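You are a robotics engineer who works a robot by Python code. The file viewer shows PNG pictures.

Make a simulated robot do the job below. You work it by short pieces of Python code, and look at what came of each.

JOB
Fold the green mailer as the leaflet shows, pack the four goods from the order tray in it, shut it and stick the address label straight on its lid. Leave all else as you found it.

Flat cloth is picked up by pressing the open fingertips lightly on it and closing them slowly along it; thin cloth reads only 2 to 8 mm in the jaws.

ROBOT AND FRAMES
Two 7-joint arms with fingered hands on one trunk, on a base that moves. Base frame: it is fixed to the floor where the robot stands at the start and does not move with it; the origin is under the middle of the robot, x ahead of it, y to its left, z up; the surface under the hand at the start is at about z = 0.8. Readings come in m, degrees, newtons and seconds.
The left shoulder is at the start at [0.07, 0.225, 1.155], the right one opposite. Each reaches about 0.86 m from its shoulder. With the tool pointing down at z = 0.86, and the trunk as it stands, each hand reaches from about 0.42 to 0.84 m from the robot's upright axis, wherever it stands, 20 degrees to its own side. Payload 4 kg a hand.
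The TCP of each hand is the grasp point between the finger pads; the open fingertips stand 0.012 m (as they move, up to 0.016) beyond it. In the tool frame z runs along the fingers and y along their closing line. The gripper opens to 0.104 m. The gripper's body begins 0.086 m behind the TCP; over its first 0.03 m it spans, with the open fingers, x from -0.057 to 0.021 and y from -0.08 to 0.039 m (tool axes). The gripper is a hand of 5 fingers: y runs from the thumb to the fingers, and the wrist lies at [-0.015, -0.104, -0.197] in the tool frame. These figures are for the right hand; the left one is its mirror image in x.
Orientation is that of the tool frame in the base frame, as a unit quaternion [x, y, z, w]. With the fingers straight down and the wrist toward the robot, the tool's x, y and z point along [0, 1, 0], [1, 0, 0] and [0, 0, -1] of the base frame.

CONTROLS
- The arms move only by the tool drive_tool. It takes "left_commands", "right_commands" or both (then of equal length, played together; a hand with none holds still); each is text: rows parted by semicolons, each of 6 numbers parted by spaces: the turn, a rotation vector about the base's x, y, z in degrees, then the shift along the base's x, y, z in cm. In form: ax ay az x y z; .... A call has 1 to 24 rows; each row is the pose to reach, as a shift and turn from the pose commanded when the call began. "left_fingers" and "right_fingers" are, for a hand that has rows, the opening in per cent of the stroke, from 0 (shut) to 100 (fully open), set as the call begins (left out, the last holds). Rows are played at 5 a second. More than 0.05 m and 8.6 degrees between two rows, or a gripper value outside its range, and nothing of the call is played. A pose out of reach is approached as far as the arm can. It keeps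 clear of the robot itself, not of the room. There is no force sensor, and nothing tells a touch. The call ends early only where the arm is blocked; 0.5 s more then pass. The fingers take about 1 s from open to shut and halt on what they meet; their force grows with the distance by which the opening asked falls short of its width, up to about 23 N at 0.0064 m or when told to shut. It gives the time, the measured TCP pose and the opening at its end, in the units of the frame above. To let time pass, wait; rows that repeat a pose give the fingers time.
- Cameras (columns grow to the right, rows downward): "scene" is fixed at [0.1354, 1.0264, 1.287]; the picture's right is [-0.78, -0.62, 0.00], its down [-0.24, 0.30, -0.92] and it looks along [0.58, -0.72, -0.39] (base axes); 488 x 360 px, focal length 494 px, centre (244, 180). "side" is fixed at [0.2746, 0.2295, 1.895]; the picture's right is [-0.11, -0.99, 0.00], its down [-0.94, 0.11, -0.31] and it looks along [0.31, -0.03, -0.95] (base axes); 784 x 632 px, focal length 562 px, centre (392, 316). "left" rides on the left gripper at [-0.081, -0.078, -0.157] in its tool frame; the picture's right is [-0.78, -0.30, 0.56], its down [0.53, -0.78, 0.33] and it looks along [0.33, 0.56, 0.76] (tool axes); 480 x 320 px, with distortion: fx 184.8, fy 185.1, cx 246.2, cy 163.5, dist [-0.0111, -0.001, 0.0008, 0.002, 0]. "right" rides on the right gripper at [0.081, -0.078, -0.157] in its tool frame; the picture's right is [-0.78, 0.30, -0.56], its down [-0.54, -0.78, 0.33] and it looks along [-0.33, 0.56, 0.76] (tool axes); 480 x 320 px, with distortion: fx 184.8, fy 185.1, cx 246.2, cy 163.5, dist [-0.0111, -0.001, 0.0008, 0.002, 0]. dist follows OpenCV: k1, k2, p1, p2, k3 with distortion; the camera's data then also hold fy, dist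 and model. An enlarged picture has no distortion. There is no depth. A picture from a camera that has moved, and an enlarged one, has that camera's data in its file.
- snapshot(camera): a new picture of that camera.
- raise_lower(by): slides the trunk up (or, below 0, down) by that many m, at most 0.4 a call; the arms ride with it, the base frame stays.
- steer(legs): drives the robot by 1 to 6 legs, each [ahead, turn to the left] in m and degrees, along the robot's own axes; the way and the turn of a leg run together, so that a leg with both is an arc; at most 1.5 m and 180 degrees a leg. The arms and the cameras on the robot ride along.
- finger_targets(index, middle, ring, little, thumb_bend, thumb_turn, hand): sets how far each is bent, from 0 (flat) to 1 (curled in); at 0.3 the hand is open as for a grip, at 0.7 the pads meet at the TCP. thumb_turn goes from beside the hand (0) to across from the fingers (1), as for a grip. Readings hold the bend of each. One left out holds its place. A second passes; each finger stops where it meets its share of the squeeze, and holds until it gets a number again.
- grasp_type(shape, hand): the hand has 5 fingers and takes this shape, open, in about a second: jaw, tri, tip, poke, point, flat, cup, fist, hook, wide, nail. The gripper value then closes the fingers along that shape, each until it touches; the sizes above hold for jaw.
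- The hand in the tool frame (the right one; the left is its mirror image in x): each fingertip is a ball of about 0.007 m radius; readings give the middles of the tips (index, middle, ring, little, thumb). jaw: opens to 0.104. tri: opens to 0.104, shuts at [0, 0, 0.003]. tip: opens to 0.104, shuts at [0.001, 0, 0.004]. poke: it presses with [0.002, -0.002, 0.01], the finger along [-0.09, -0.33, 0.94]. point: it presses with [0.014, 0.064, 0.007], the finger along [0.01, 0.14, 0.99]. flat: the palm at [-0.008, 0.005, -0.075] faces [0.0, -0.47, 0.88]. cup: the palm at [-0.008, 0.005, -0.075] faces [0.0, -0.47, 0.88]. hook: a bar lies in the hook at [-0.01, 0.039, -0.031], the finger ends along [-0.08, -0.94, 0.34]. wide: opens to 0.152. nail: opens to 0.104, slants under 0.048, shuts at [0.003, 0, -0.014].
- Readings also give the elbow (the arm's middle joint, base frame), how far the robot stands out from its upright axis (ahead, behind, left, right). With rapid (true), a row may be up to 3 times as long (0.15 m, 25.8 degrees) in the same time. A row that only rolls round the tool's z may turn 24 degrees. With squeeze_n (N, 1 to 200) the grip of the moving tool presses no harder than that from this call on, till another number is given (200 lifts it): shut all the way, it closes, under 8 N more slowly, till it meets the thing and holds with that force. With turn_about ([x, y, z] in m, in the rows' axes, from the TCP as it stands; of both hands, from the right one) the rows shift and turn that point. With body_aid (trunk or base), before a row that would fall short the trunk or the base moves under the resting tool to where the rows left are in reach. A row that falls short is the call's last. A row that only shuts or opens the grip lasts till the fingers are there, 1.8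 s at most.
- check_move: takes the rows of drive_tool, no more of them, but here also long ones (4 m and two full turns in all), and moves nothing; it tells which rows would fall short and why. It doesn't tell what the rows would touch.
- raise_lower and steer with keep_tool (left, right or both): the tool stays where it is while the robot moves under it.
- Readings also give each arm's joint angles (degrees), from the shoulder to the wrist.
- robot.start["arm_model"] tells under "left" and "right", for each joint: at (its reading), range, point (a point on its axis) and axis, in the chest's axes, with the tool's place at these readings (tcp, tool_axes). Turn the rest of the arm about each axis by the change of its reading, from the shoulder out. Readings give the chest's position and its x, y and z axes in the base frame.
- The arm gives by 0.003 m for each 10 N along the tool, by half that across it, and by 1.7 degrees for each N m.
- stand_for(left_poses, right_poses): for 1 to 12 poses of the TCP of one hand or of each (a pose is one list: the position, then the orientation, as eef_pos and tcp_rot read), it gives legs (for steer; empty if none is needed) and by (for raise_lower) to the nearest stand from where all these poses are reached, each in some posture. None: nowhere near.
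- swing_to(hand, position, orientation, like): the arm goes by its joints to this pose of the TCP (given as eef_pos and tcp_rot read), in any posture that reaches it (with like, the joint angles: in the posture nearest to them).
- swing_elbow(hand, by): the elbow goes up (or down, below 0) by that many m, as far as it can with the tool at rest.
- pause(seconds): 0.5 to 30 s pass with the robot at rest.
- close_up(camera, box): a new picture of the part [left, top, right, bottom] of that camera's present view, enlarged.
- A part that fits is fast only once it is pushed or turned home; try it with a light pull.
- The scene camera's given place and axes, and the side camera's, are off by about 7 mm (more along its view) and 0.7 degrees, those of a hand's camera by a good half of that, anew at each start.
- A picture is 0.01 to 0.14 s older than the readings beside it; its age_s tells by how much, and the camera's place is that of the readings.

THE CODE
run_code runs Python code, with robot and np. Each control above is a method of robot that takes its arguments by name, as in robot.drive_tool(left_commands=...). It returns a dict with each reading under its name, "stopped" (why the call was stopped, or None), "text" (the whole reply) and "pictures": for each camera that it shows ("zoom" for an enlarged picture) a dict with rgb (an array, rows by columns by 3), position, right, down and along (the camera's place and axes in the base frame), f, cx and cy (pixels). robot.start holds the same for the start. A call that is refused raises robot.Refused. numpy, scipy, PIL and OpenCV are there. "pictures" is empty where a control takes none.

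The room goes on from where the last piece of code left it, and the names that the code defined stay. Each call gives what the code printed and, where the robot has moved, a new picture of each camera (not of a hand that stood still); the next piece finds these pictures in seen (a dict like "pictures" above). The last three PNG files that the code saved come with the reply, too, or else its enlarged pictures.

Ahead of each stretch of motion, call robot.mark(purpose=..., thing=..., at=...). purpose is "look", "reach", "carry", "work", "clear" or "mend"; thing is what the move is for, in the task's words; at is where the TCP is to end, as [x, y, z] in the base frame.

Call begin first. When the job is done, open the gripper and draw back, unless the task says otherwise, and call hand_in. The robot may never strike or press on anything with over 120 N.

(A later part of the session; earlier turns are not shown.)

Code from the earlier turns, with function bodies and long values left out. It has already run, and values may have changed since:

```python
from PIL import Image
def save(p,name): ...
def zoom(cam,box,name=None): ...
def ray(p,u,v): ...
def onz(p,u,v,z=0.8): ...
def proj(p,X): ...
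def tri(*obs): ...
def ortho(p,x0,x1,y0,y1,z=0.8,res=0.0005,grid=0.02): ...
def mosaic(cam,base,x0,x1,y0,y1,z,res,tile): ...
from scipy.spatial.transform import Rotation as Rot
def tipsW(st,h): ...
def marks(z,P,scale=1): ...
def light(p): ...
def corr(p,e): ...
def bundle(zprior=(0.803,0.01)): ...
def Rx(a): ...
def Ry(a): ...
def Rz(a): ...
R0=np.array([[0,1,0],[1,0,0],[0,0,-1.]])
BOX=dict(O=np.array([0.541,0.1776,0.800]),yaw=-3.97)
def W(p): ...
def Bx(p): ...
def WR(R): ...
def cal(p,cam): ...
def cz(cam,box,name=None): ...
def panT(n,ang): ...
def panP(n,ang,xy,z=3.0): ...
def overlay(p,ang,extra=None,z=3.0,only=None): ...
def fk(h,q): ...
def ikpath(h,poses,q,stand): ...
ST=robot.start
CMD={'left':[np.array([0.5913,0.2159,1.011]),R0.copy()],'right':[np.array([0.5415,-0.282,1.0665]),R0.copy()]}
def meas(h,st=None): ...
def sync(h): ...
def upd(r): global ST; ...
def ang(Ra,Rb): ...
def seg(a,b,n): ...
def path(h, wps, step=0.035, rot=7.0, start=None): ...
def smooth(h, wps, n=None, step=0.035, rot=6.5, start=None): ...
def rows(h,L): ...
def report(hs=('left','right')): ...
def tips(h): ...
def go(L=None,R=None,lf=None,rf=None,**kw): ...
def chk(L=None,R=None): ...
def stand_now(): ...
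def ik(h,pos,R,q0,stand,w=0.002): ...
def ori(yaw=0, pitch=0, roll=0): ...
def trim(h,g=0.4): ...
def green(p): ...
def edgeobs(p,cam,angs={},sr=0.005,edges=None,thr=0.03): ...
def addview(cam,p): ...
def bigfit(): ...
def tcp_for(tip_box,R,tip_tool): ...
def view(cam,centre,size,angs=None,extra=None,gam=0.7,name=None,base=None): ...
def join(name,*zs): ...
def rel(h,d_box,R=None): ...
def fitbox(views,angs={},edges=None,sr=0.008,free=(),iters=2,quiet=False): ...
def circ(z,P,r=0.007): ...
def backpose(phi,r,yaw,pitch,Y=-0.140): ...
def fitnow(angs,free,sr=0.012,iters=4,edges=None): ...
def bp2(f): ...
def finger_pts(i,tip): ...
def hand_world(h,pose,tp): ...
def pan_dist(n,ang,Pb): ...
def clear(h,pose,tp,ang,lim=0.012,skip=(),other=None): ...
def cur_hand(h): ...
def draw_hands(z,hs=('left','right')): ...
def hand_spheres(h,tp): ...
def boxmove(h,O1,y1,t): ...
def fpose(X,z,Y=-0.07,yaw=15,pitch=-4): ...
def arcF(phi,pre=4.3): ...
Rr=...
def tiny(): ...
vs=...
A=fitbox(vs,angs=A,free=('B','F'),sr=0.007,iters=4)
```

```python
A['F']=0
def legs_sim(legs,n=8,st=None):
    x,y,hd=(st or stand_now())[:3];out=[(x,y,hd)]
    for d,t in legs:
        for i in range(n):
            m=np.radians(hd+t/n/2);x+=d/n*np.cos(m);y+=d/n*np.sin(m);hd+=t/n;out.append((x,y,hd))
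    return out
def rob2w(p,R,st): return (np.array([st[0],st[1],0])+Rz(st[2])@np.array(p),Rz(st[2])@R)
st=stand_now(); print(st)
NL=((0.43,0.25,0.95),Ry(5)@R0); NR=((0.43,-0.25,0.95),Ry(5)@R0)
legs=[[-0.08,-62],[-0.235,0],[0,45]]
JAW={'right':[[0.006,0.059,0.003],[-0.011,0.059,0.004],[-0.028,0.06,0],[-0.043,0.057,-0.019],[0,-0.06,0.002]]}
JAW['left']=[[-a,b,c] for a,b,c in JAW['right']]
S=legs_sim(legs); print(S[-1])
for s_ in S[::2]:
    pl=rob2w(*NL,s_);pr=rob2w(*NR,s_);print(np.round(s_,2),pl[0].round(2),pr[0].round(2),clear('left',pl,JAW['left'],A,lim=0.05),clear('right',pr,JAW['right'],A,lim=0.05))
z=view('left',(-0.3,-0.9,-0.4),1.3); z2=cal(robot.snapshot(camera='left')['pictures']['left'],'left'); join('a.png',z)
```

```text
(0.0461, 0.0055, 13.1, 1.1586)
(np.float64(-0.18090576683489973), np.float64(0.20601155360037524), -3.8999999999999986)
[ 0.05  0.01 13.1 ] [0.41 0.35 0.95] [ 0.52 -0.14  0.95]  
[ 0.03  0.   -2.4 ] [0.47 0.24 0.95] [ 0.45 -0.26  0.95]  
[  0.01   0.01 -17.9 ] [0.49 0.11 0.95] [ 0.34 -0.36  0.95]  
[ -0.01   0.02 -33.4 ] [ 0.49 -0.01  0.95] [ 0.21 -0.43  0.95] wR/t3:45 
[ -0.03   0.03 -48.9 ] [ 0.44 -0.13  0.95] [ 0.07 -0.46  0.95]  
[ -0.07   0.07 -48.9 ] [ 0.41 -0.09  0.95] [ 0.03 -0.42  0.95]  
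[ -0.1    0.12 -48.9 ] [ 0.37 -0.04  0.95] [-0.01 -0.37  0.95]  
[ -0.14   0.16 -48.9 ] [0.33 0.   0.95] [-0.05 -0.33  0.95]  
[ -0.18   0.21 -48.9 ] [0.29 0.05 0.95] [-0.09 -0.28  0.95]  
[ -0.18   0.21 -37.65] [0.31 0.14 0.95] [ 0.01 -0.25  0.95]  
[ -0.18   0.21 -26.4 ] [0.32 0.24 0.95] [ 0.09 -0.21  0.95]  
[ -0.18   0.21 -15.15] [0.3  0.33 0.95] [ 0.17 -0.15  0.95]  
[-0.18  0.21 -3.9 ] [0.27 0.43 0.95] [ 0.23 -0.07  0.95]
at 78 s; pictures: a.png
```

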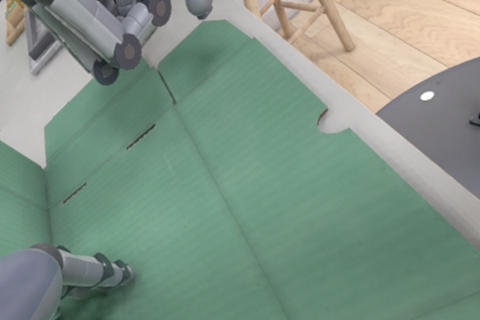

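```python
st=stand_now(); pl=rob2w(*NL,st); pr=rob2w(*NR,st)
robot.mark(purpose='mend',thing='green mailer',at=list(pl[0]))
L=smooth('left',[(CMD['left'][0]+[-0.01,0,0.07],None),(W((-0.09,0.14,0.14)),ori(-35,0)),pl])
Rr=smooth('right',[(CMD['right'][0]+[0.0,-0.03,0.08],None),pr],n=len(L))
print([clear('left',p,JAW['left'],A,lim=0.015,skip=('floor','oL')) for p in L[::2]])
go(L=L,R=Rr,lf=100,rf=100); report()
upd(robot.steer(legs=[[-0.05,-68]])); print(ST['robot x, y, heading'])
TRAYV=[cal(robot.snapshot(camera=c)['pictures'][c],c) for c in('left','right')]
for c in('left','right'):
    for X in [(0.57,-1.0,0.81),(0.1,-0.85,0.4)]: print(c,proj(TRAYV[c=='right'],X))
```

```text
['', '', '', '', '', '', '', '', '', '']
left tcp(box) [-137.8  156.5  150.8] err mm [-0.8  0.5  1.3] deg [-0.   0.1 -0.1] w 0.0981 q [  33   54  -23  136   51 -102   50] el [0.12 0.52 1.  ]
right tcp(box) [  17.8 -321.3  149.7] err mm [ 0.8 -1.7  0.2] deg [ 0.1  0.1 -0. ] w 0.0983 q [  95   73  -96  136 -119   75 -112] el [ 0.35 -0.47  1.16]
t 82.5 chest z 1.1562
[-0.0002, 0.0214, -53.3]
left [[293.833  -87.6046]]
left [[475.7287  18.6339]]
right [[277.0066  -4.2959]]
right [[240.231  167.0945]]
at 86 s; pictures: scene, right, left, side
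```

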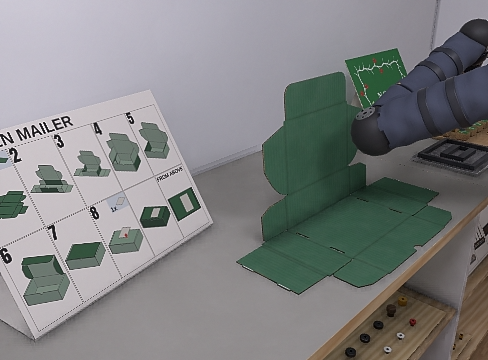

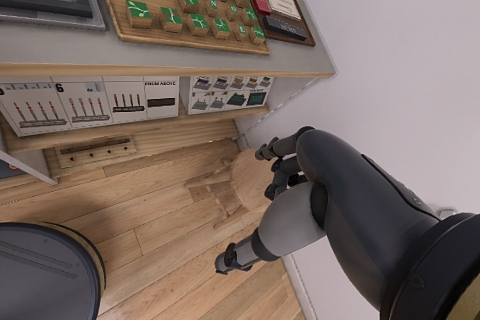

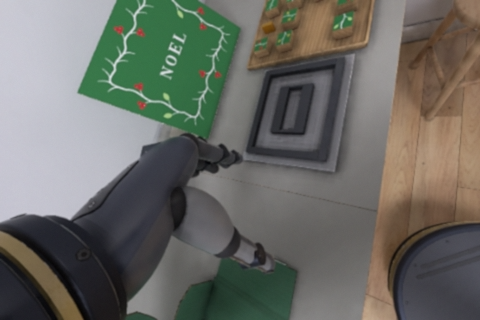

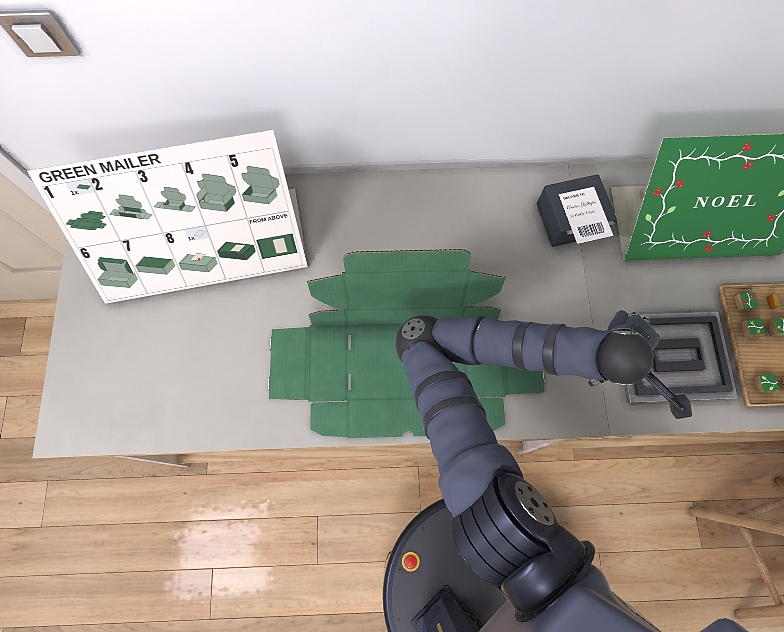

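```python
zt=cz('right',[235,0,340,70]); zs=cz('right',[160,110,320,240]); zl=cz('left',[380,0,480,130])
KEEP={'zt':zt,'zs':zs,'zl':zl}
join('a.png',zt['rgb'],zs['rgb'],zl['rgb'])
upd(robot.steer(legs=[[-0.235,0],[0,49.3]])); print(ST['robot x, y, heading'],ST['chest position'])
sync('left');sync('right');report()
```

```text
[-0.1331, 0.2052, -3.2] [-0.1367, 0.205, 1.157]
left tcp(box) [-245.9  231.9  149.7] err mm [0. 0. 0.] deg [0. 0. 0.] w 0.0981 q [  33   54  -23  136   50 -103   50] el [0.08 0.68 1.  ]
right tcp(box) [-230.2 -268.3  149.6] err mm [0. 0. 0.] deg [0. 0. 0.] w 0.0983 q [  95   73  -96  136 -119   75 -112] el [ 0.02 -0.34  1.17]
t 92.9 chest z 1.157
at 93 s; pictures: scene, right, left, side, a.png
```

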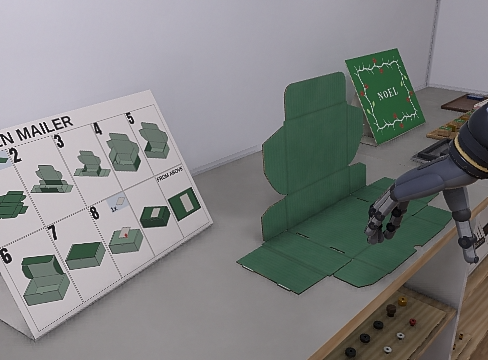

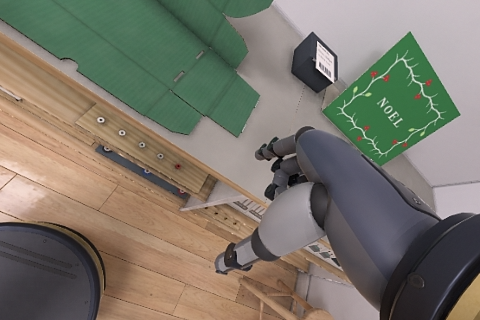

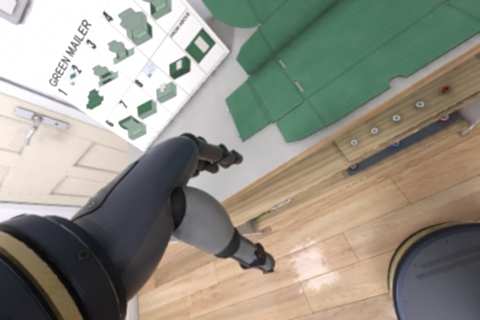

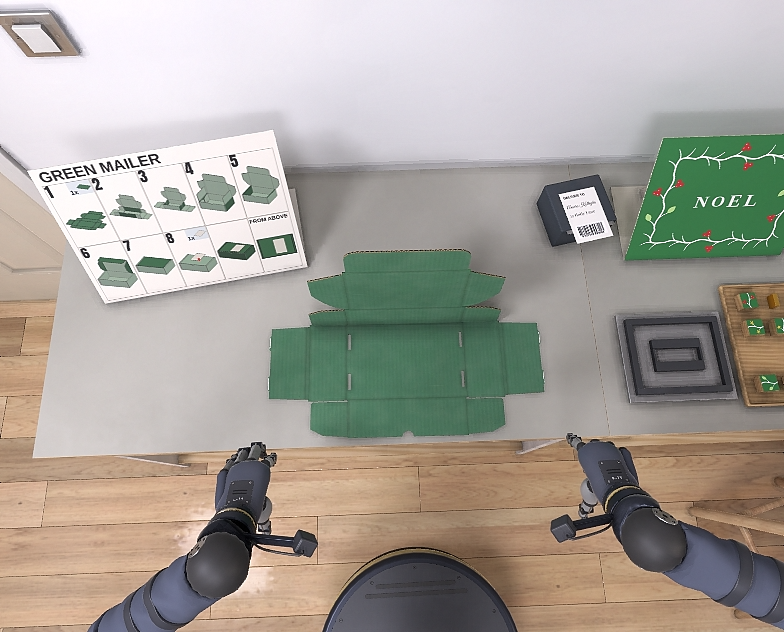

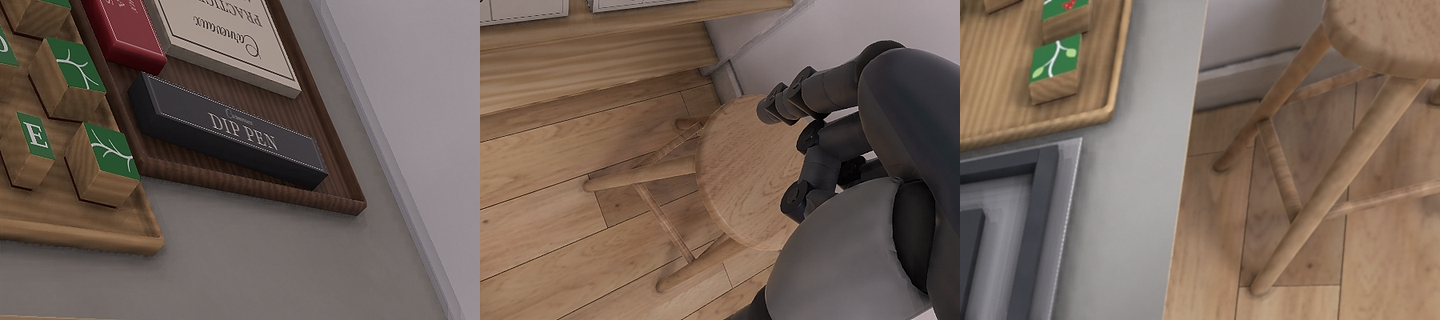

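```python
vh=[('left',zoom('left',[200,0,480,187])),('right',zoom('right',[0,0,280,187]))]
vf=[('side',zoom('side',[250,230,570,450])),('scene',zoom('scene',[190,40,470,310]))]
for v in (vh[:1],vh[1:],vf): A=fitbox(v,angs=A,free=('B',) if v is vf else (),sr=0.007,iters=3)
TI={'left':np.array([-0.0056,0.0583,0.0028]),'right':np.array([0.0005,0.0575,0.0035])}
def tp(h,p,yaw=0,pitch=0,roll=0,tip=None):
    s=1 if h=='right' else -1
    R=ori(s*yaw,pitch,s*roll); return (tcp_for(p,R,TI[h] if tip is None else tip),R)
gl=tp('left',(0.088,0.228,0.016),8,-5,-4); gr=tp('right',(0.088,-0.228,0.016),8,-5,0)
L=smooth('left',[(gl[0]+[-0.08,0,0.11],gl[1]),(gl[0]+[0,0,0.06],gl[1]),gl]); Rr=smooth('right',[(gr[0]+[-0.08,0,0.11],gr[1]),(gr[0]+[0,0,0.06],gr[1]),gr],n=len(L))
for i in range(len(L)-6,len(L)): print(clear('left',L[i],ST['left_fingertips'],A),'|',clear('right',Rr[i],ST['right_fingertips'],A))
P,r,t=hand_world('left',gl,ST['left_fingertips']); print((Bx(gl[0]+np.array(ST['left_fingertips'])@gl[1].T)*1000).round(0), P[:,0].max())
tiny()
```

```text
box [0.5312 0.1798 0.8005] -4.75 n [63] med 0.08 {}
box [0.532  0.1816 0.8005] -4.59 n [59] med 0.36 {}
box [0.5321 0.1796 0.8005] -4.8 n [154, 145] med 0.4 {'B': np.float64(84.0)}
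 | 
 | 
 | 
 | 
 | 
iL/t0:9 | 
[[ 83. 228.  15.]
 [ 91. 244.  16.]
 [ 95. 261.  21.]
 [ 95. 274.  40.]
 [-27. 250.  29.]] 0.6499438735066793
at 95 s; pictures: none, as the robot has not moved
```

```python
for h in TI: TI[h]=np.array(ST[h+'_fingertips'][0])
print(TI)
gl=tp('left',(0.089,0.228,0.016),2,-4,-4); gr=tp('right',(0.089,-0.228,0.016),6,-4,0)
L=smooth('left',[(gl[0]+[-0.08,0,0.11],gl[1]),(gl[0]+[0,0,0.06],gl[1]),gl]); Rr=smooth('right',[(gr[0]+[-0.08,0,0.11],gr[1]),(gr[0]+[0,0,0.06],gr[1]),gr],n=len(L))
robot.mark(purpose='reach',thing='green mailer',at=list(gr[0]))
go(L=L,R=Rr); report(); print(tips('left'),tips('right')[[0,4]])
dz={h:6.3-tips(h)[:2,2].min() for h in TI}; dx={h:79.3-tips(h)[0,0] for h in TI}; print(dz,dx)
Og=np.array([0.415,0.188,0.8005]); yg=-4.0
PP={}
for h in TI:
    a=rel(h,(dx[h]*0.4,0,dz[h]),CMD[h][1]); HOLD=rel(h,(dx[h],0,dz[h]),CMD[h][1])
    PP[h]=path(h,[a+(0.004,),HOLD+(0.01,)])[-4:]; PP[h]=[PP[h][0]]*(4-len(PP[h]))+PP[h]
    PP[h]+=[boxmove(h,Og,yg,t) for t in (0.04,0.12,0.22,0.34,0.46,0.58,0.7,0.81,0.9,0.96,1.0)]
robot.mark(purpose='work',thing='green mailer',at=list(PP['right'][-1][0]))
go(L=PP['left'],R=PP['right']); report()
BOX['O']=Og.copy();BOX['yaw']=yg
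def fitall(A,free=(),sr=0.007,iters=3,edges=None):
    return fitbox([('side',zoom('side',[240,260,580,520])),('scene',zoom('scene',[230,60,488,345]))],angs=A,free=free,sr=sr,iters=iters,edges=edges)
A=fitall(A,('B','F'),sr=0.01,iters=4)
join('a.png',view('side',(0,0,0),0.7,angs=A))
```

```text
{'left': array([-0.0061,  0.0537,  0.004 ]), 'right': array([0.0004, 0.0595, 0.0025])}
left tcp(box) [ 36.9 233.3  26. ] err mm [ 0.7 -2.4  1.8] deg [-0. -0. -0.] w 0.0981 q [ 55  24 -41  62  33 -69  17] el [0.21 0.53 0.99]
right tcp(box) [  29.1 -233.4   25.9] err mm [-1.   1.3  3.2] deg [0.1 0.3 0.1] w 0.0983 q [  80   35  -96   69 -115   49 -140] el [ 0.19 -0.21  1.11]
t 98.1 chest z 1.1607
[[ 89.9 225.6  17.9]
 [ 96.1 242.2  19.1]
 [ 98.1 259.5  23.8]
 [ 96.6 272.4  42.5]
 [-22.7 235.5  29.4]] [[  87.9 -226.7   18.9]
 [ -31.2 -239.9   29. ]]
{'left': np.float64(-11.599999999999998), 'right': np.float64(-12.599999999999998)} {'left': np.float64(-10.600000000000009), 'right': np.float64(-8.600000000000009)}
left tcp(box) [-93.  235.1  14.2] err mm [2.3 0.3 1.6] deg [-0.  -0.2 -0.3] w 0.0982 q [ 37  40 -39 100  32 -78  32] el [0.13 0.62 0.95]
right tcp(box) [ -91.3 -234.2   12.3] err mm [1.4 1.3 2.3] deg [ 0.2 -0.7 -0.2] w 0.0918 q [  79   51 -100  102 -132   54 -118] el [ 0.13 -0.28  1.11]
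t 101.7 chest z 1.1549
box [0.4168 0.1907 0.8005] -5.75 n [132, 63] med 0.36 {'B': np.float64(80.6), 'F': np.float64(3.2)}
at 103 s; pictures: scene, right, left, side, a.png
```

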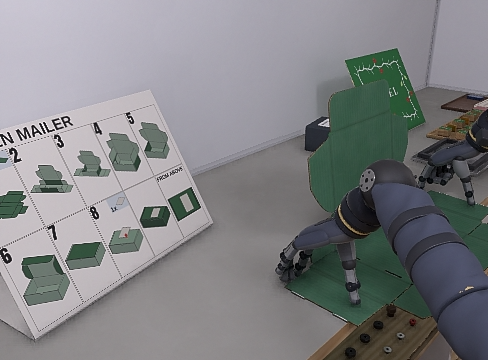

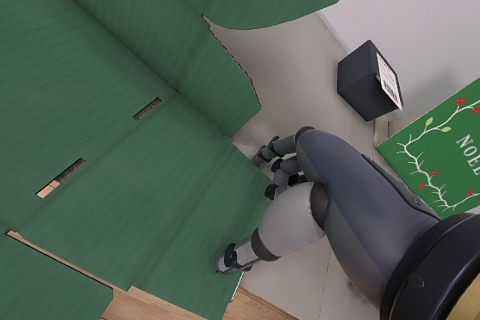

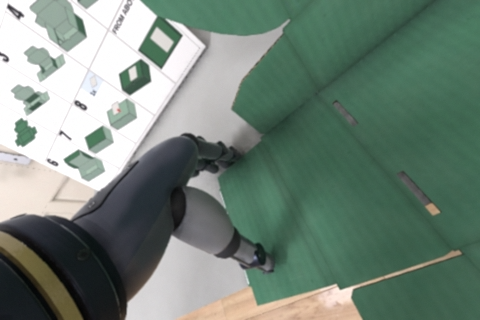

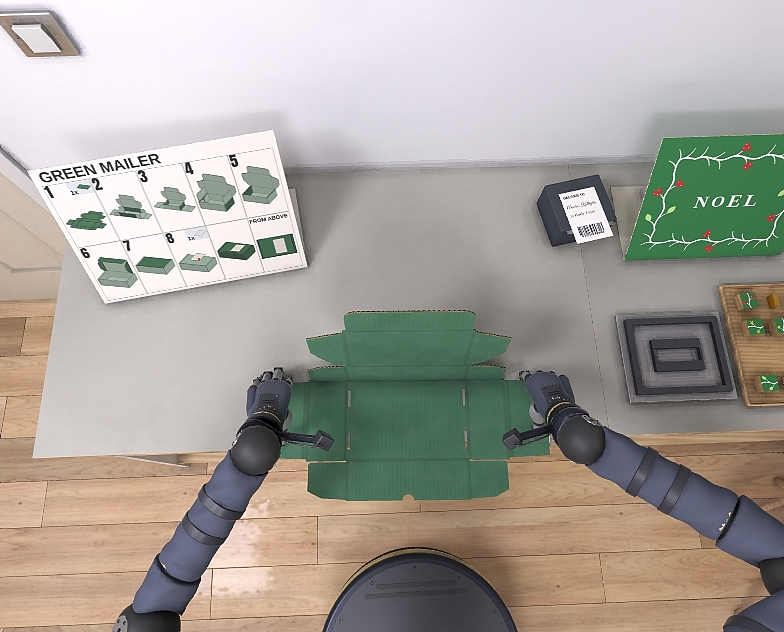

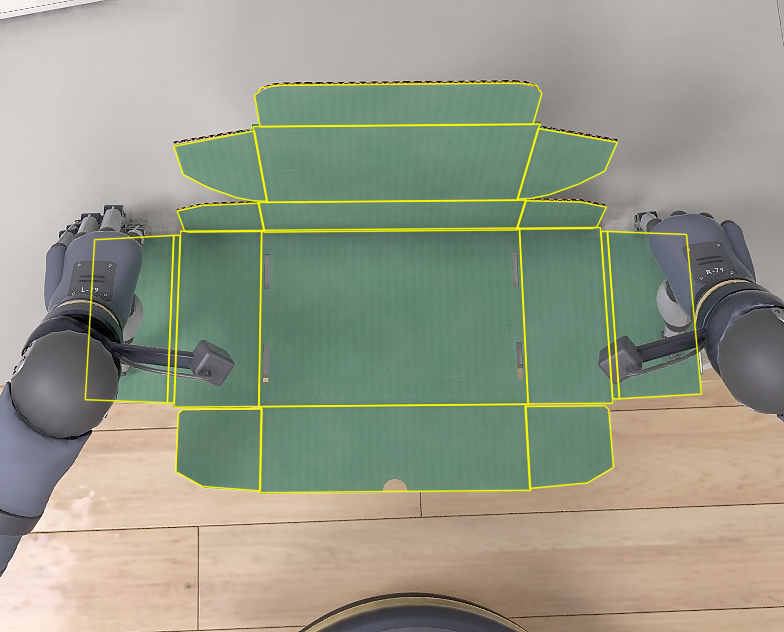

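```python
robot.mark(purpose='work',thing='green mailer',at=list(rel('left',(-14,0,0))[0]))
go(L=path('left',[rel('left',(-13,0,0))+(0.005,)]))
BOX['O']=BOX['O']+[-0.006,0,0];BOX['yaw']+=1.5
A=fitall(A,('B','F'),sr=0.006,iters=3); A['F']=0
holdL=(W((0.004,0.080,0.0075)),ori(-85,1.0))
L=smooth('left',[(CMD['left'][0]+[0.005,0,0.06],None),(W((-0.02,0.17,0.09)),ori(-45,0)),(holdL[0]+[0,0,0.07],holdL[1]),(holdL[0]+[0,0,0.012],holdL[1])])
L+=path('left',[holdL+(0.004,)],start=L[-1])
print([clear('left',p,ST['left_fingertips'],A,lim=0.012,skip=('floor','oL','iL','sL')) for p in L])
wait=(W((-0.17,-0.19,0.075)),ori(30,22))
Rr=smooth('right',[(CMD['right'][0]+[0.008,0,0.07],None),(wait[0]+[0.04,-0.02,0.03],ori(20,10)),wait],n=len(L)-3)
print([clear('right',p,ST['right_fingertips'],A,lim=0.008) for p in Rr])
tiny()
```

```text
box [0.4095 0.1894 0.8005] -4.31 n [132, 61] med 0.29 {'B': np.float64(80.5), 'F': np.float64(3.5)}
['', '', '', '', '', 'eBL/t2:12', '', '', '', '', '', '', '', '', '', '', '', '', '']
['iR/t0:6', '', '', '', '', '', '', '', '', '', '', '', '', '', '', '']
at 105 s; pictures: scene, left, side
```

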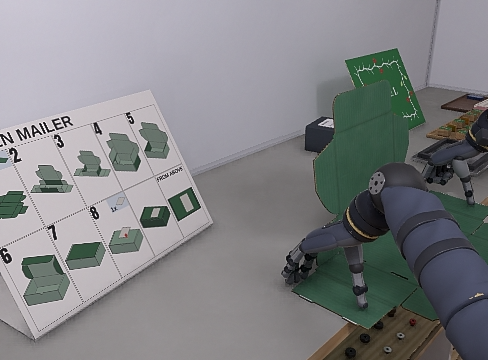

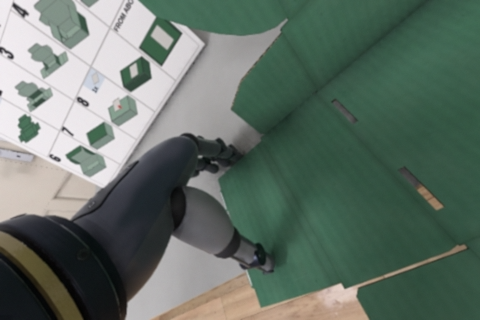

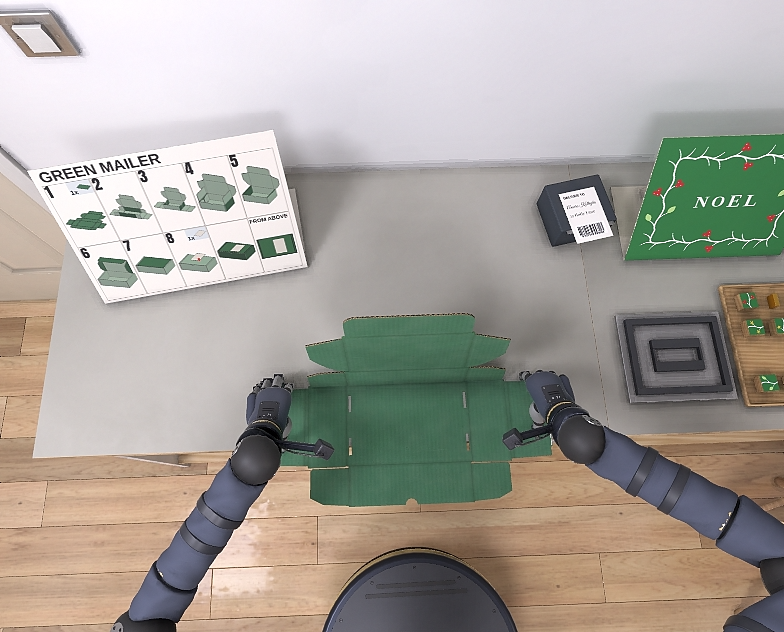

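```python
robot.mark(purpose='reach',thing='green mailer front wall',at=list(wait[0]))
go(L=L,R=Rr); report(); print(tips('left'))
upd(robot.grasp_type(shape='point',hand='right')); print(ST['right_fingertips'],ST['right_bend'])
TP_PT={'right':np.array(ST['right_fingertips'])}; TP_PT['left']=TP_PT['right']*[-1,1,1]
PT={h:TP_PT[h][0] for h in TP_PT}
A=fitall(A,('B','F'),sr=0.004,iters=2)
join('a.png',view('right',(-0.1,-0.1,0.03),0.4,angs=A),draw_hands(view('side',(-0.17,-0.19,0.08),0.35))[130:500,150:650])
```

```text
left tcp(box) [  0.9 115.8  64.2] err mm [-0.4 36.  56.7] deg [ 0.8  0.  16.6] w 0.0959 q [ 46  35 -42  94  74 -76 -31] el [0.17 0.59 0.98]
right tcp(box) [-129.4 -201.3   85.2] err mm [ 39.6 -14.4  10.2] deg [-2.3  7.4 -6.5] w 0.0911 q [  72   75 -100  144 -164   51 -107] el [ 0.   -0.34  1.12]
t 107.8 chest z 1.1581
[[ 16.5  60.2  61.4]
 [ 32.6  65.2  60. ]
 [ 49.4  70.3  64.5]
 [ 61.3  78.5  82.1]
 [-21.  171.4  63.2]]
[[0.0135, 0.0651, -0.0014], [-0.0105, -0.0074, -0.0552], [-0.0249, -0.0112, -0.0573], [-0.0372, -0.0112, -0.061], [0.0175, 0.0327, -0.0269]] [0.28, 0.99, 0.96, 0.96, 1.0, 0.62]
box [0.4068 0.1896 0.8005] -4.81 n [143, 70] med 0.33 {'B': np.float64(80.5), 'F': np.float64(2.2)}
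at 111 s; pictures: scene, right, left, side, a.png
```

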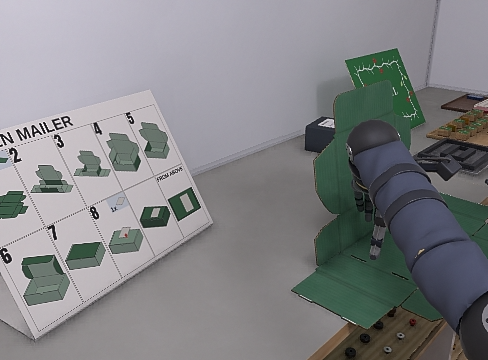

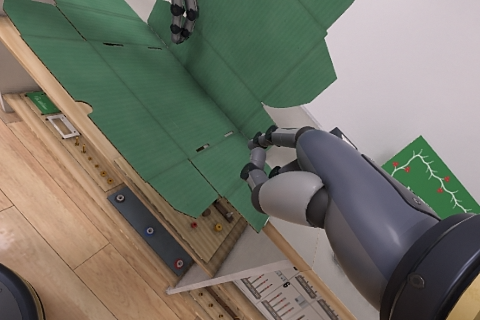

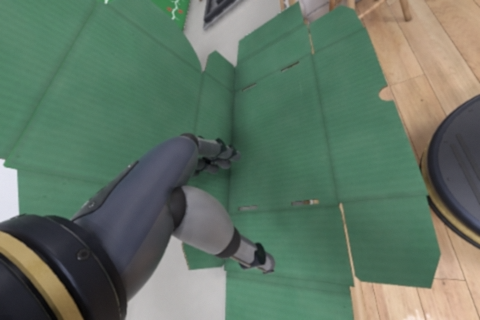

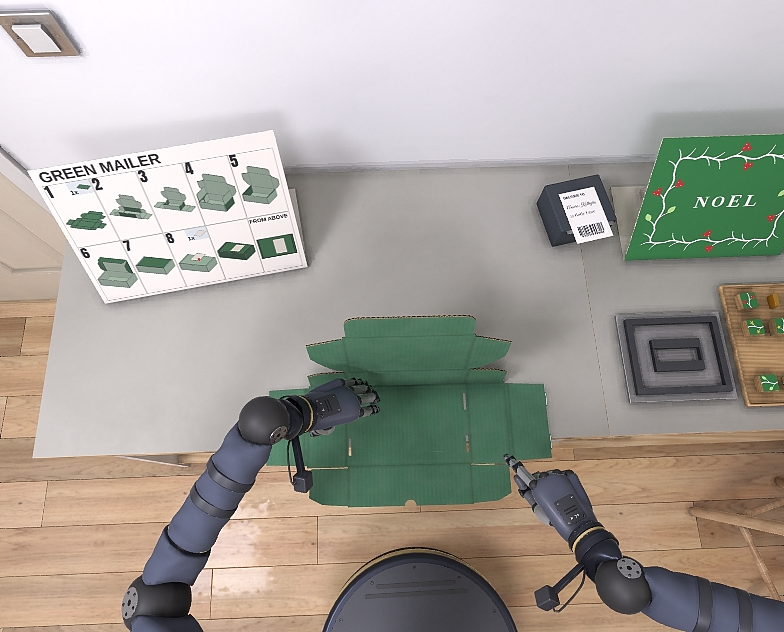

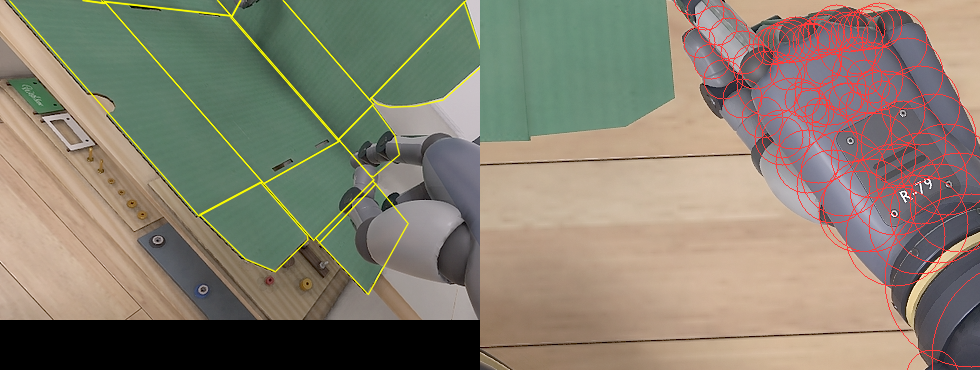

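```python
sync('left');sync('right')
def go(L=None,R=None,lf=None,rf=None,tol=0.012,**kw):
    T={h:list(x) for h,x in (('left',L),('right',R)) if x is not None}
    n=max(len(x) for x in T.values())
    for h in T: T[h]+= [T[h][-1]]*(n-len(T[h]))
    for i in range(0,n,24):
        a={h+'_commands':rows(h,T[h][i:i+24]) for h in T}
        if i==0:
            if lf is not None: a['left_fingers']=lf
            if rf is not None: a['right_fingers']=rf
        r=upd(robot.drive_tool(**a,**kw))
        far=any(np.linalg.norm(meas(h)[0]-T[h][i:i+24][-1][0])>tol for h in T)
        if r.get('stopped') or far or 'short' in r['text']:
            print('!!',[l for l in r['text'].split('\n') if not l.startswith(('left_','right_','chest','stands','trunk travel','robot x','clock'))])
            for h in T: sync(h)
            return False
        for h in T: CMD[h]=[x.copy() for x in T[h][i:i+24][-1]]
    return True
def pt(h,p,yaw,pitch,roll=0):
    s=1 if h=='right' else -1
    return tp(h,(p[0],-s*p[1],p[2]),yaw,pitch,roll,tip=PT[h])     # p=(X,u,z), u outward
TEST=[((-0.17,0.06,0.0),40,30),((-0.145,0.06,-0.012),40,30),((-0.087,0.06,0.06),40,30),((-0.036,0.06,0.045),40,25),((0.095,0.172,0.035),90,30),((0.036,0.078,0.035),65,25),((-0.09,0.17,0.035),50,30),((-0.03,0.073,0.035),80,25),((-0.065,0.262,-0.012),55,30),((0,0.2,0.12),70,25),((0,0.06,0.08),80,10)]
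q0=ST['right_joint angles']; qu=[46,35,-42,94,74,-76,-31]
for z in (1.157,1.25,1.33):
    st=stand_now()[:3]+(z,);print(z)
    P=[pt('right',*t) for t in TEST]
    for t,a,b in zip(TEST,ikpath('right',P,q0,st),ikpath('right',P,[q0[0],q0[1],q0[2],q0[3],q0[4]+180,-q0[5],q0[6]+180],st)): print('  ',t,'|',a[0].astype(int),a[1],a[3],'|',b[0].astype(int),b[1],b[2],b[3])
```

```text
1.157
   ((-0.17, 0.06, 0.0), 40, 30) | [ -24   41  -27  131 -164   21 -172] 0.0136 0 | [ 10  59 -72 131 -44 -35  80] 0.0 [-0.06 -0.3   0.98] 13
   ((-0.145, 0.06, -0.012), 40, 30) | [ -20   40  -29  126 -164   21 -172] 0.0089 0 | [  5  55 -63 127 -37 -29  73] 0.0 [-0.07 -0.29  0.96] 17
   ((-0.087, 0.06, 0.06), 40, 30) | [  -4   43  -32  132 -164   34 -161] 0.0001 0 | [ 19  57 -60 132  -8 -33  57] 0.0 [-0.02 -0.29  0.98] 12
   ((-0.036, 0.06, 0.045), 40, 25) | [  17   48  -47  124 -161   37 -151] 0.0 3 | [ 27  53 -60 124  11 -34  43] 0.0 [ 0.01 -0.28  0.97] 20
   ((0.095, 0.172, 0.035), 90, 30) | [  71   19 -134    8 -158  -89 -117] 0.0103 6 | [ 67  20 -83   8 -28  90  66] 0.0103 [ 0.21 -0.13  1.04] 6
   ((0.036, 0.078, 0.035), 65, 25) | [  90   44 -130   90 -145  -19 -135] 0.0 17 | [ 64  51 -91  90 -41  20 105] 0.0 [ 0.11 -0.28  1.06] 54
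   ((-0.09, 0.17, 0.035), 50, 30) | [  18   76  -60  119 -147   -4 -158] 0.0 14 | [  7  74 -47 119 -23   4  76] 0.0 [-0.07 -0.34  1.06] 25
   ((-0.03, 0.073, 0.035), 80, 25) | [  94   42 -138   91 -155  -31 -132] 0.0 9 | [ 52  51 -74  91 -51  39 103] 0.0 [ 0.08 -0.28  1.02] 53
   ((-0.065, 0.262, -0.012), 55, 30) | [  62   76 -111   95 -155  -31 -146] 0.0 9 | [ 12  73 -49  95 -12  30  62] 0.0 [-0.06 -0.34  1.05] 49
   ((0, 0.2, 0.12), 70, 25) | [ 112   59 -147   93 -164  -38 -119] 0.0056 0 | [ 55  68 -67  93 -44  46 105] 0.0 [ 0.02 -0.33  1.08] 51
   ((0, 0.06, 0.08), 80, 10) | [ 111   32 -147   92 -164  -26 -108] 0.0085 0 | [ 73  47 -85  92 -68  46 131] 0.0 [ 0.14 -0.26  1.09] 41
1.25
   ((-0.17, 0.06, 0.0), 40, 30) | [ -19   40  -36  112 -164    6 -172] 0.0205 0 | [  4  51 -71 113 -65 -28  98] 0.0 [-0.07 -0.27  1.03] 31
   ((-0.145, 0.06, -0.012), 40, 30) | [ -14   38  -38  108 -164    5 -172] 0.0155 0 | [ -5  45 -55 109 -61 -17  89] 0.0 [-0.1  -0.24  1.01] 35
   ((-0.087, 0.06, 0.06), 40, 30) | [  -9   37  -33  117 -164   20 -171] 0.0001 0 | [ 11  51 -61 117 -29 -23  69] 0.0 [-0.04 -0.27  1.03] 27
   ((-0.036, 0.06, 0.045), 40, 25) | [   8   41  -45  110 -164   24 -160] 0.0 0 | [ 22  48 -65 110  -6 -23  53] 0.0 [ 0.   -0.26  1.04] 34
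   ((0.095, 0.172, 0.035), 90, 30) | [  63   18 -133    7 -157  -81 -125] 0.0363 5 | [ 59  18 -72   7 -37  81  59] 0.0363 [ 0.19 -0.12  1.09] 5
   ((0.036, 0.078, 0.035), 65, 25) | [  73   39 -124   76 -145  -24 -142] 0.0 19 | [ 46  43 -77  76 -42  26  92] 0.0 [ 0.1  -0.24  1.08] 66
   ((-0.09, 0.17, 0.035), 50, 30) | [  16   66  -65  104 -150  -12 -164] 0.0 8 | [  0  60 -43 104 -25  11  65] 0.0 [-0.08 -0.3   1.07] 40
   ((-0.03, 0.073, 0.035), 80, 25) | [  78   38 -132   77 -153  -35 -139] 0.0 11 | [ 41  43 -68  77 -51  42  89] 0.0 [ 0.08 -0.24  1.06] 66
   ((-0.065, 0.262, -0.012), 55, 30) | [  47   63 -105   78 -148  -39 -155] 0.0 16 | [  7  58 -43  78 -22  37  60] 0.0 [-0.06 -0.3   1.06] 66
   ((0, 0.2, 0.12), 70, 25) | [  93   56 -138   84 -161  -39 -128] 0.0 3 | [ 42  61 -62  84 -43  45  94] 0.0 [ 0.03 -0.31  1.12] 60
   ((0, 0.06, 0.08), 80, 10) | [  99   28 -147   84 -157  -26 -119] 0.0 0 | [ 60  43 -81  84 -71  43 122] 0.0 [ 0.13 -0.24  1.12] 50
1.33
   ((-0.17, 0.06, 0.0), 40, 30) | [ -12   36  -44   93 -164   -7 -172] 0.023 0 | [ 11  44 -84  95 -85 -33 122] 0.0 [-0.04 -0.24  1.09] 49
   ((-0.145, 0.06, -0.012), 40, 30) | [  -8   34  -45   88 -164   -8 -172] 0.0177 0 | [  9  41 -77  90 -90 -27 127] 0.0 [-0.04 -0.23  1.07] 45
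   ((-0.087, 0.06, 0.06), 40, 30) | [  -6   35  -39  101 -164    7 -172] 0.0037 0 | [  6  43 -60 101 -57 -14  91] 0.0 [-0.05 -0.24  1.08] 43
   ((-0.036, 0.06, 0.045), 40, 25) | [   6   35  -46   94 -164   12 -166] 0.0 0 | [ 18  41 -66  94 -29 -14  71] 0.0 [-0.   -0.23  1.09] 50
   ((0.095, 0.172, 0.035), 90, 30) | [  57   16 -126    7 -161  -72 -130] 0.0644 3 | [ 53  17 -68   7 -40  72  53] 0.0645 [ 0.18 -0.11  1.14] 5
   ((0.036, 0.078, 0.035), 65, 25) | [  62   31 -122   57 -144  -32 -144] 0.0 20 | [ 37  32 -66  57 -41  34  78] 0.0 [ 0.09 -0.19  1.1 ] 55
   ((-0.09, 0.17, 0.035), 50, 30) | [  18   56  -73   87 -149  -21 -167] 0.0 5 | [ -1  49 -41  87 -25  20  56] 0.0 [-0.08 -0.26  1.1 ] 57
   ((-0.03, 0.073, 0.035), 80, 25) | [  65   30 -129   59 -152  -42 -143] 0.0 12 | [ 35  33 -64  59 -48  47  75] 0.0 [ 0.08 -0.2   1.1 ] 56
   ((-0.065, 0.262, -0.012), 55, 30) | [  40   50 -107   56 -144  -50 -157] 0.0 15 | [ 10  44 -43  56 -25  47  53] 0.0 [-0.03 -0.25  1.09] 54
   ((0, 0.2, 0.12), 70, 25) | [  77   50 -131   72 -156  -42 -137] 0.0 8 | [ 35  52 -59  72 -42  47  82] 0.0 [ 0.04 -0.28  1.16] 68
   ((0, 0.06, 0.08), 80, 10) | [  86   25 -145   72 -153  -28 -128] 0.0 2 | [ 51  37 -77  72 -70  42 110] 0.0 [ 0.13 -0.22  1.16] 60
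at 111 s; pictures: none, as the robot has not moved
```

```python
def fkW(h,q,st=None):
    st=st or stand_now();p,R,P,Ax=fk(h,q);C=np.array([st[0],st[1],st[3]]);Rc=Rz(st[2]);return (Rc@p+C,Rc@R),P@Rc.T+C
A['F']=0
for tgt in [((-0.19,0.12,0.04),42,28),((-0.20,0.2,0.08),42,28)]:
    goal=pt('right',*tgt); q1=ik('right',*goal,[20,62,-70,131,0,-35,70],stand_now())[0]; print(q1.round(0))
    for t in np.linspace(0,1,11):
        q=np.array(q0)+(q1-np.array(q0))*t; pose,J=fkW('right',q); P,r,tg=hand_world('right',pose,TP_PT['right']);Pb=Bx(P)
        print(round(t,1),(Bx(pose[0]+pose[1]@PT['right'])*1000).round(0),'maxX',(Pb[:,0]+r).max().round(3),'minz',(Pb[:,2]-r).min().round(3),clear('right',pose,TP_PT['right'],A,lim=0.04,other=cur_hand('left')))
```

```text
[ -1.  76. -60. 140. -46. -28.  88.]
0.0 [ -73. -167.  103.] maxX -0.066 minz 0.096 
0.1 [-111. -141.   76.] maxX -0.104 minz 0.069 
0.2 [-146. -119.   60.] maxX -0.14 minz 0.053 
0.3 [-178. -102.   51.] maxX -0.171 minz 0.044 
0.4 [-205.  -87.   48.] maxX -0.157 minz 0.041 
0.5 [-226.  -74.   51.] maxX -0.173 minz 0.044 
0.6 [-238.  -65.   59.] maxX -0.218 minz 0.052 
0.7 [-238.  -62.   67.] maxX -0.224 minz 0.034 
0.8 [-227.  -68.   71.] maxX -0.21 minz 0.034 
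0.9 [-208.  -87.   63.] maxX -0.194 minz 0.05 
1.0 [-190. -120.   40.] maxX -0.183 minz 0.031 
[ 10.  99. -72. 141. -83. -27. 135.]
0.0 [ -73. -167.  103.] maxX -0.066 minz 0.096 
0.1 [ -99. -161.   81.] maxX -0.092 minz 0.074 
0.2 [-125. -161.   62.] maxX -0.118 minz 0.055 
0.3 [-151. -163.   44.] maxX -0.144 minz 0.037 eFR/t0:35
0.4 [-180. -164.   30.] maxX -0.163 minz 0.024 eFR/t0:38
0.5 [-208. -162.   24.] maxX -0.189 minz 0.017 
0.6 [-230. -157.   26.] maxX -0.218 minz 0.02 
0.7 [-242. -154.   38.] maxX -0.229 minz 0.031 
0.8 [-240. -156.   55.] maxX -0.22 minz 0.048 
0.9 [-224. -171.   70.] maxX -0.208 minz 0.063 
1.0 [-200. -200.   80.] maxX -0.193 minz 0.071
at 111 s; pictures: none, as the robot has not moved
```

```python
holdL=(W((0.005,0.080,0.0085)),ori(-85,1.0))
robot.mark(purpose='reach',thing='green mailer',at=list(holdL[0]))
L=smooth('left',[(holdL[0]+[0,0,0.04],holdL[1]),(holdL[0]+[0,0,0.012],holdL[1])],step=0.025); L+=path('left',[holdL+(0.004,)],start=L[-1])
go(L=L); report(['left']); print(tips('left'))
goal=pt('right',(-0.178,0.08,0.025),40,28); q1=ik('right',*goal,[10,60,-65,133,-30,-32,75],stand_now())[0]; print(q1.round(0))
robot.mark(purpose='reach',thing='green mailer front wall',at=list(goal[0]))
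r=upd(robot.swing_to(hand='right',position=list(goal[0]),orientation=list(Rot.from_matrix(goal[1]).as_quat()),like=list(q1)))
CMD['right']=[goal[0].copy(),goal[1].copy()]; report(); print(ST['right_fingertips'],tips('right')[[0,4]])
A=fitall(A,('B','F'),sr=0.004,iters=2); tiny()
```

```text
left tcp(box) [ 2.7 78.5 11.7] err mm [-2.4 -1.3  3.2] deg [-0.4 -0.2 -0.3] w 0.0953 q [ 47  27 -46  81  79 -77 -53] el [0.18 0.55 0.96]
t 112.9 chest z 1.1585
[[  1.4  20.6  10.1]
 [ 18.4  20.6  11.1]
 [ 35.9  20.8  13.3]
 [ 49.6  25.6  30.8]
 [ -2.2 137.9   9.6]]
[  1.  64. -62. 138. -35. -33.  72.]
left tcp(box) [ 4.8 77.4 13.1] err mm [-0.4 -2.5  4.6] deg [-0.6 -0.2 -0.3] w 0.0912 q [ 47  27 -46  81  79 -77 -53] el [0.18 0.55 0.96]
right tcp(box) [-213.4 -126.5   -6. ] err mm [-0.5  0.4  0.8] deg [ 0.1 -0.1  0. ] w 0.0961 q [ -1  64 -59 138 -33 -33  70] el [-0.09 -0.31  1.  ]
t 117.0 chest z 1.1568
[[0.0134, 0.0626, 0.0006], [-0.01, -0.007, -0.0579], [-0.025, -0.0097, -0.0617], [-0.0372, -0.0102, -0.0666], [0.0165, 0.0306, -0.0274]] [[-179.5  -80.6   23. ]
 [-213.3 -104.8   32.6]]
box [0.4069 0.1896 0.8005] -4.82 n [136, 75] med 0.35 {'B': np.float64(80.5), 'F': np.float64(2.6)}
at 117 s; pictures: scene, right, left, side
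```

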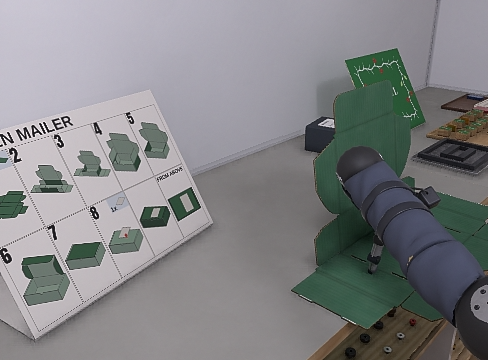

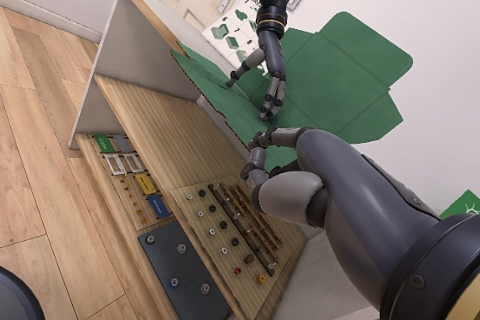

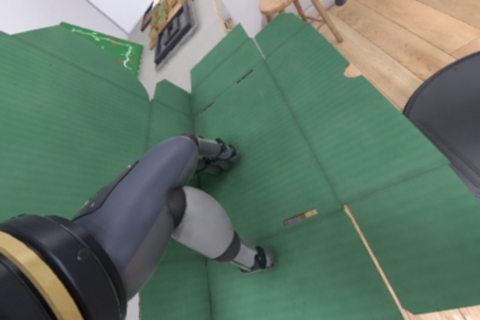

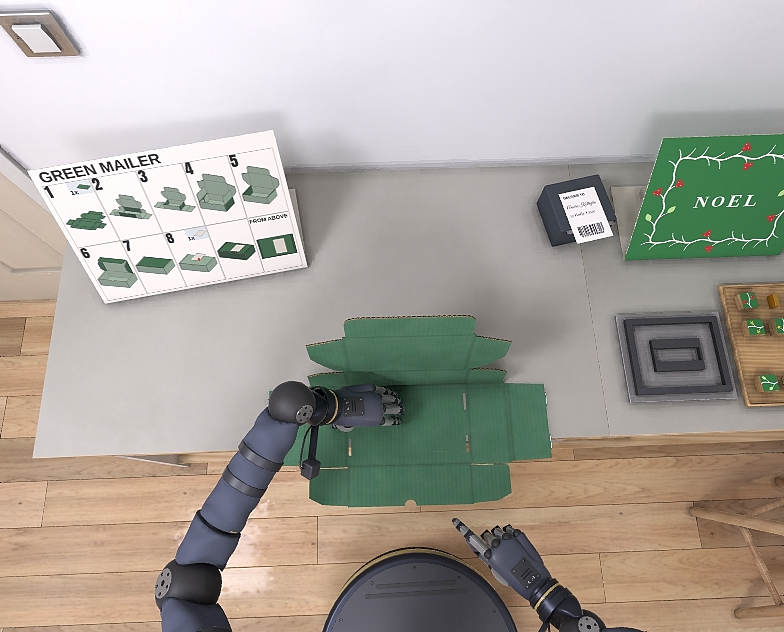

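```python
TP_PT['right']=np.array(ST['right_fingertips']); TP_PT['left']=TP_PT['right']*[-1,1,1]; PT={h:TP_PT[h][0] for h in TP_PT}
def fw(psi):
    r=np.interp(psi,[-25,0,30,70,140],[0.074,0.069,0.065,0.059,0.0566]);f=np.radians(psi)
    return pt('right',(-0.078-r*np.cos(f),0.065,0.0015+r*np.sin(f)),40,np.interp(psi,[30,135],[32,22]))
Rr=smooth('right',[pt('right',(-0.172,0.07,-0.02),40,31),fw(-25)],step=0.02)
psis=[-18,-8,4,16,28,40,52,64,76,88,100,110,120,128,133,136,136,136]
Rr+=[fw(p) for p in psis]
oth=cur_hand('left')
for p in [-25,0,30,60,90,120,136]:
    th=min([t for t in np.arange(0,170,1.) if not any(int(x.split(':')[1])<0 or x.endswith('-0') for x in clear('right',fw(p),TP_PT['right'],dict(A,F=t),lim=0.001).split()) and t>p]); print(p,th,clear('right',fw(p),TP_PT['right'],dict(A,F=th),other=oth),'|',clear('left',CMD['left'],ST['left_fingertips'],dict(A,F=th),skip=('floor','oL')))
print(len(Rr)); r=robot.check_move(right_commands=rows('right',Rr[:24])); print(r['text'][:300]); tiny()
```

```text
-25 0.0 eFR/f3:11 | 
0 10.0 F/t0:0 F/f0:1 | 
30 38.0 F/t0:0 F/f0:2 | 
60 68.0 F/t0:0 F/f0:5 | 
90 99.0 F/t0:1 F/f0:10 | 
120 129.0 F/t0:1 | 
136 145.0 F/t0:1 | eFL/f4:11 F/f0:11
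23
every row is in reach
right fingertips at the last pose, as now bent (base frame): [[0.364, 0.128, 0.842], [0.307, 0.059, 0.87], [0.312, 0.044, 0.872], [0.318, 0.033, 0.877], [0.33, 0.108, 0.855]]
at 119 s; pictures: scene, side
```

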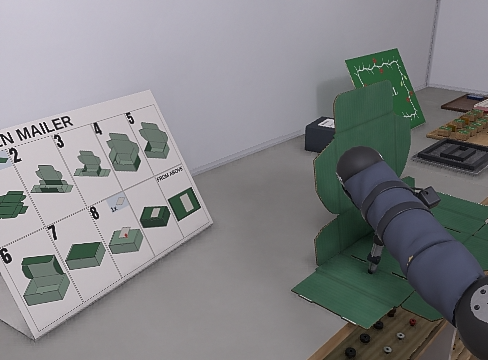

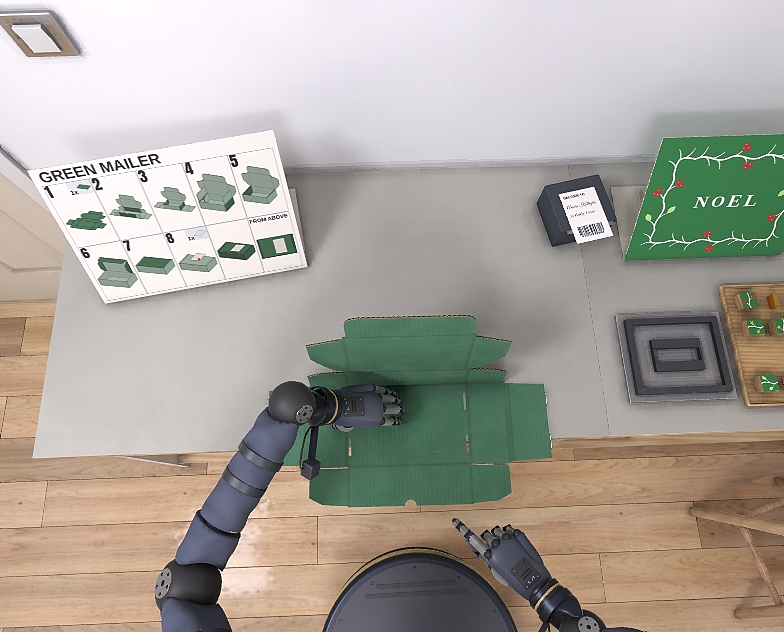

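```python
Rr=Rr[:-4]+[fw(132),fw(134),fw(134),fw(134)]
robot.mark(purpose='work',thing='green mailer front wall',at=list(Rr[-1][0]))
ok=go(R=Rr); report()
zA=view('left',(-0.05,-0.02,0.03),0.25,angs=dict(A,F=143))
if ok:
    robot.mark(purpose='clear',thing='green mailer front wall',at=list(fw(62)[0]))
    go(R=[fw(p) for p in (128,118,106,94,82,70,62)])
A['F']=95
A=fitbox([('side',zoom('side',[240,260,580,520])),('scene',zoom('scene',[230,60,488,345])),('left',zoom('left',[200,0,480,320])),('right',zoom('right',[100,0,400,260]))],angs=A,free=('B','F'),sr=0.012,iters=4)
join('a.png',zA,view('left',(-0.05,-0.02,0.03),0.25,angs=A),view('scene',(-0.06,0.15,0.04),0.2,angs=A))
```

```text
left tcp(box) [ 3.8 77.6 12.6] err mm [-1.3 -2.3  4.1] deg [-0.4 -0.2 -0.1] w 0.091 q [ 47  27 -46  81  79 -77 -53] el [0.18 0.55 0.96]
right tcp(box) [ -74.1 -114.5   20.9] err mm [ 0.3 -1.9  1.5] deg [ 0.2 -0.3  0.1] w 0.0961 q [ 38  56 -70 124  12 -36  50] el [ 0.04 -0.29  1.  ]
t 124.2 chest z 1.1569
box [0.4077 0.1949 0.8005] -3.79 n [7, 13, 4, 25] med 1.26 {'B': np.float64(80.6), 'F': np.float64(105.3)}
at 128 s; pictures: scene, right, side, a.png
```

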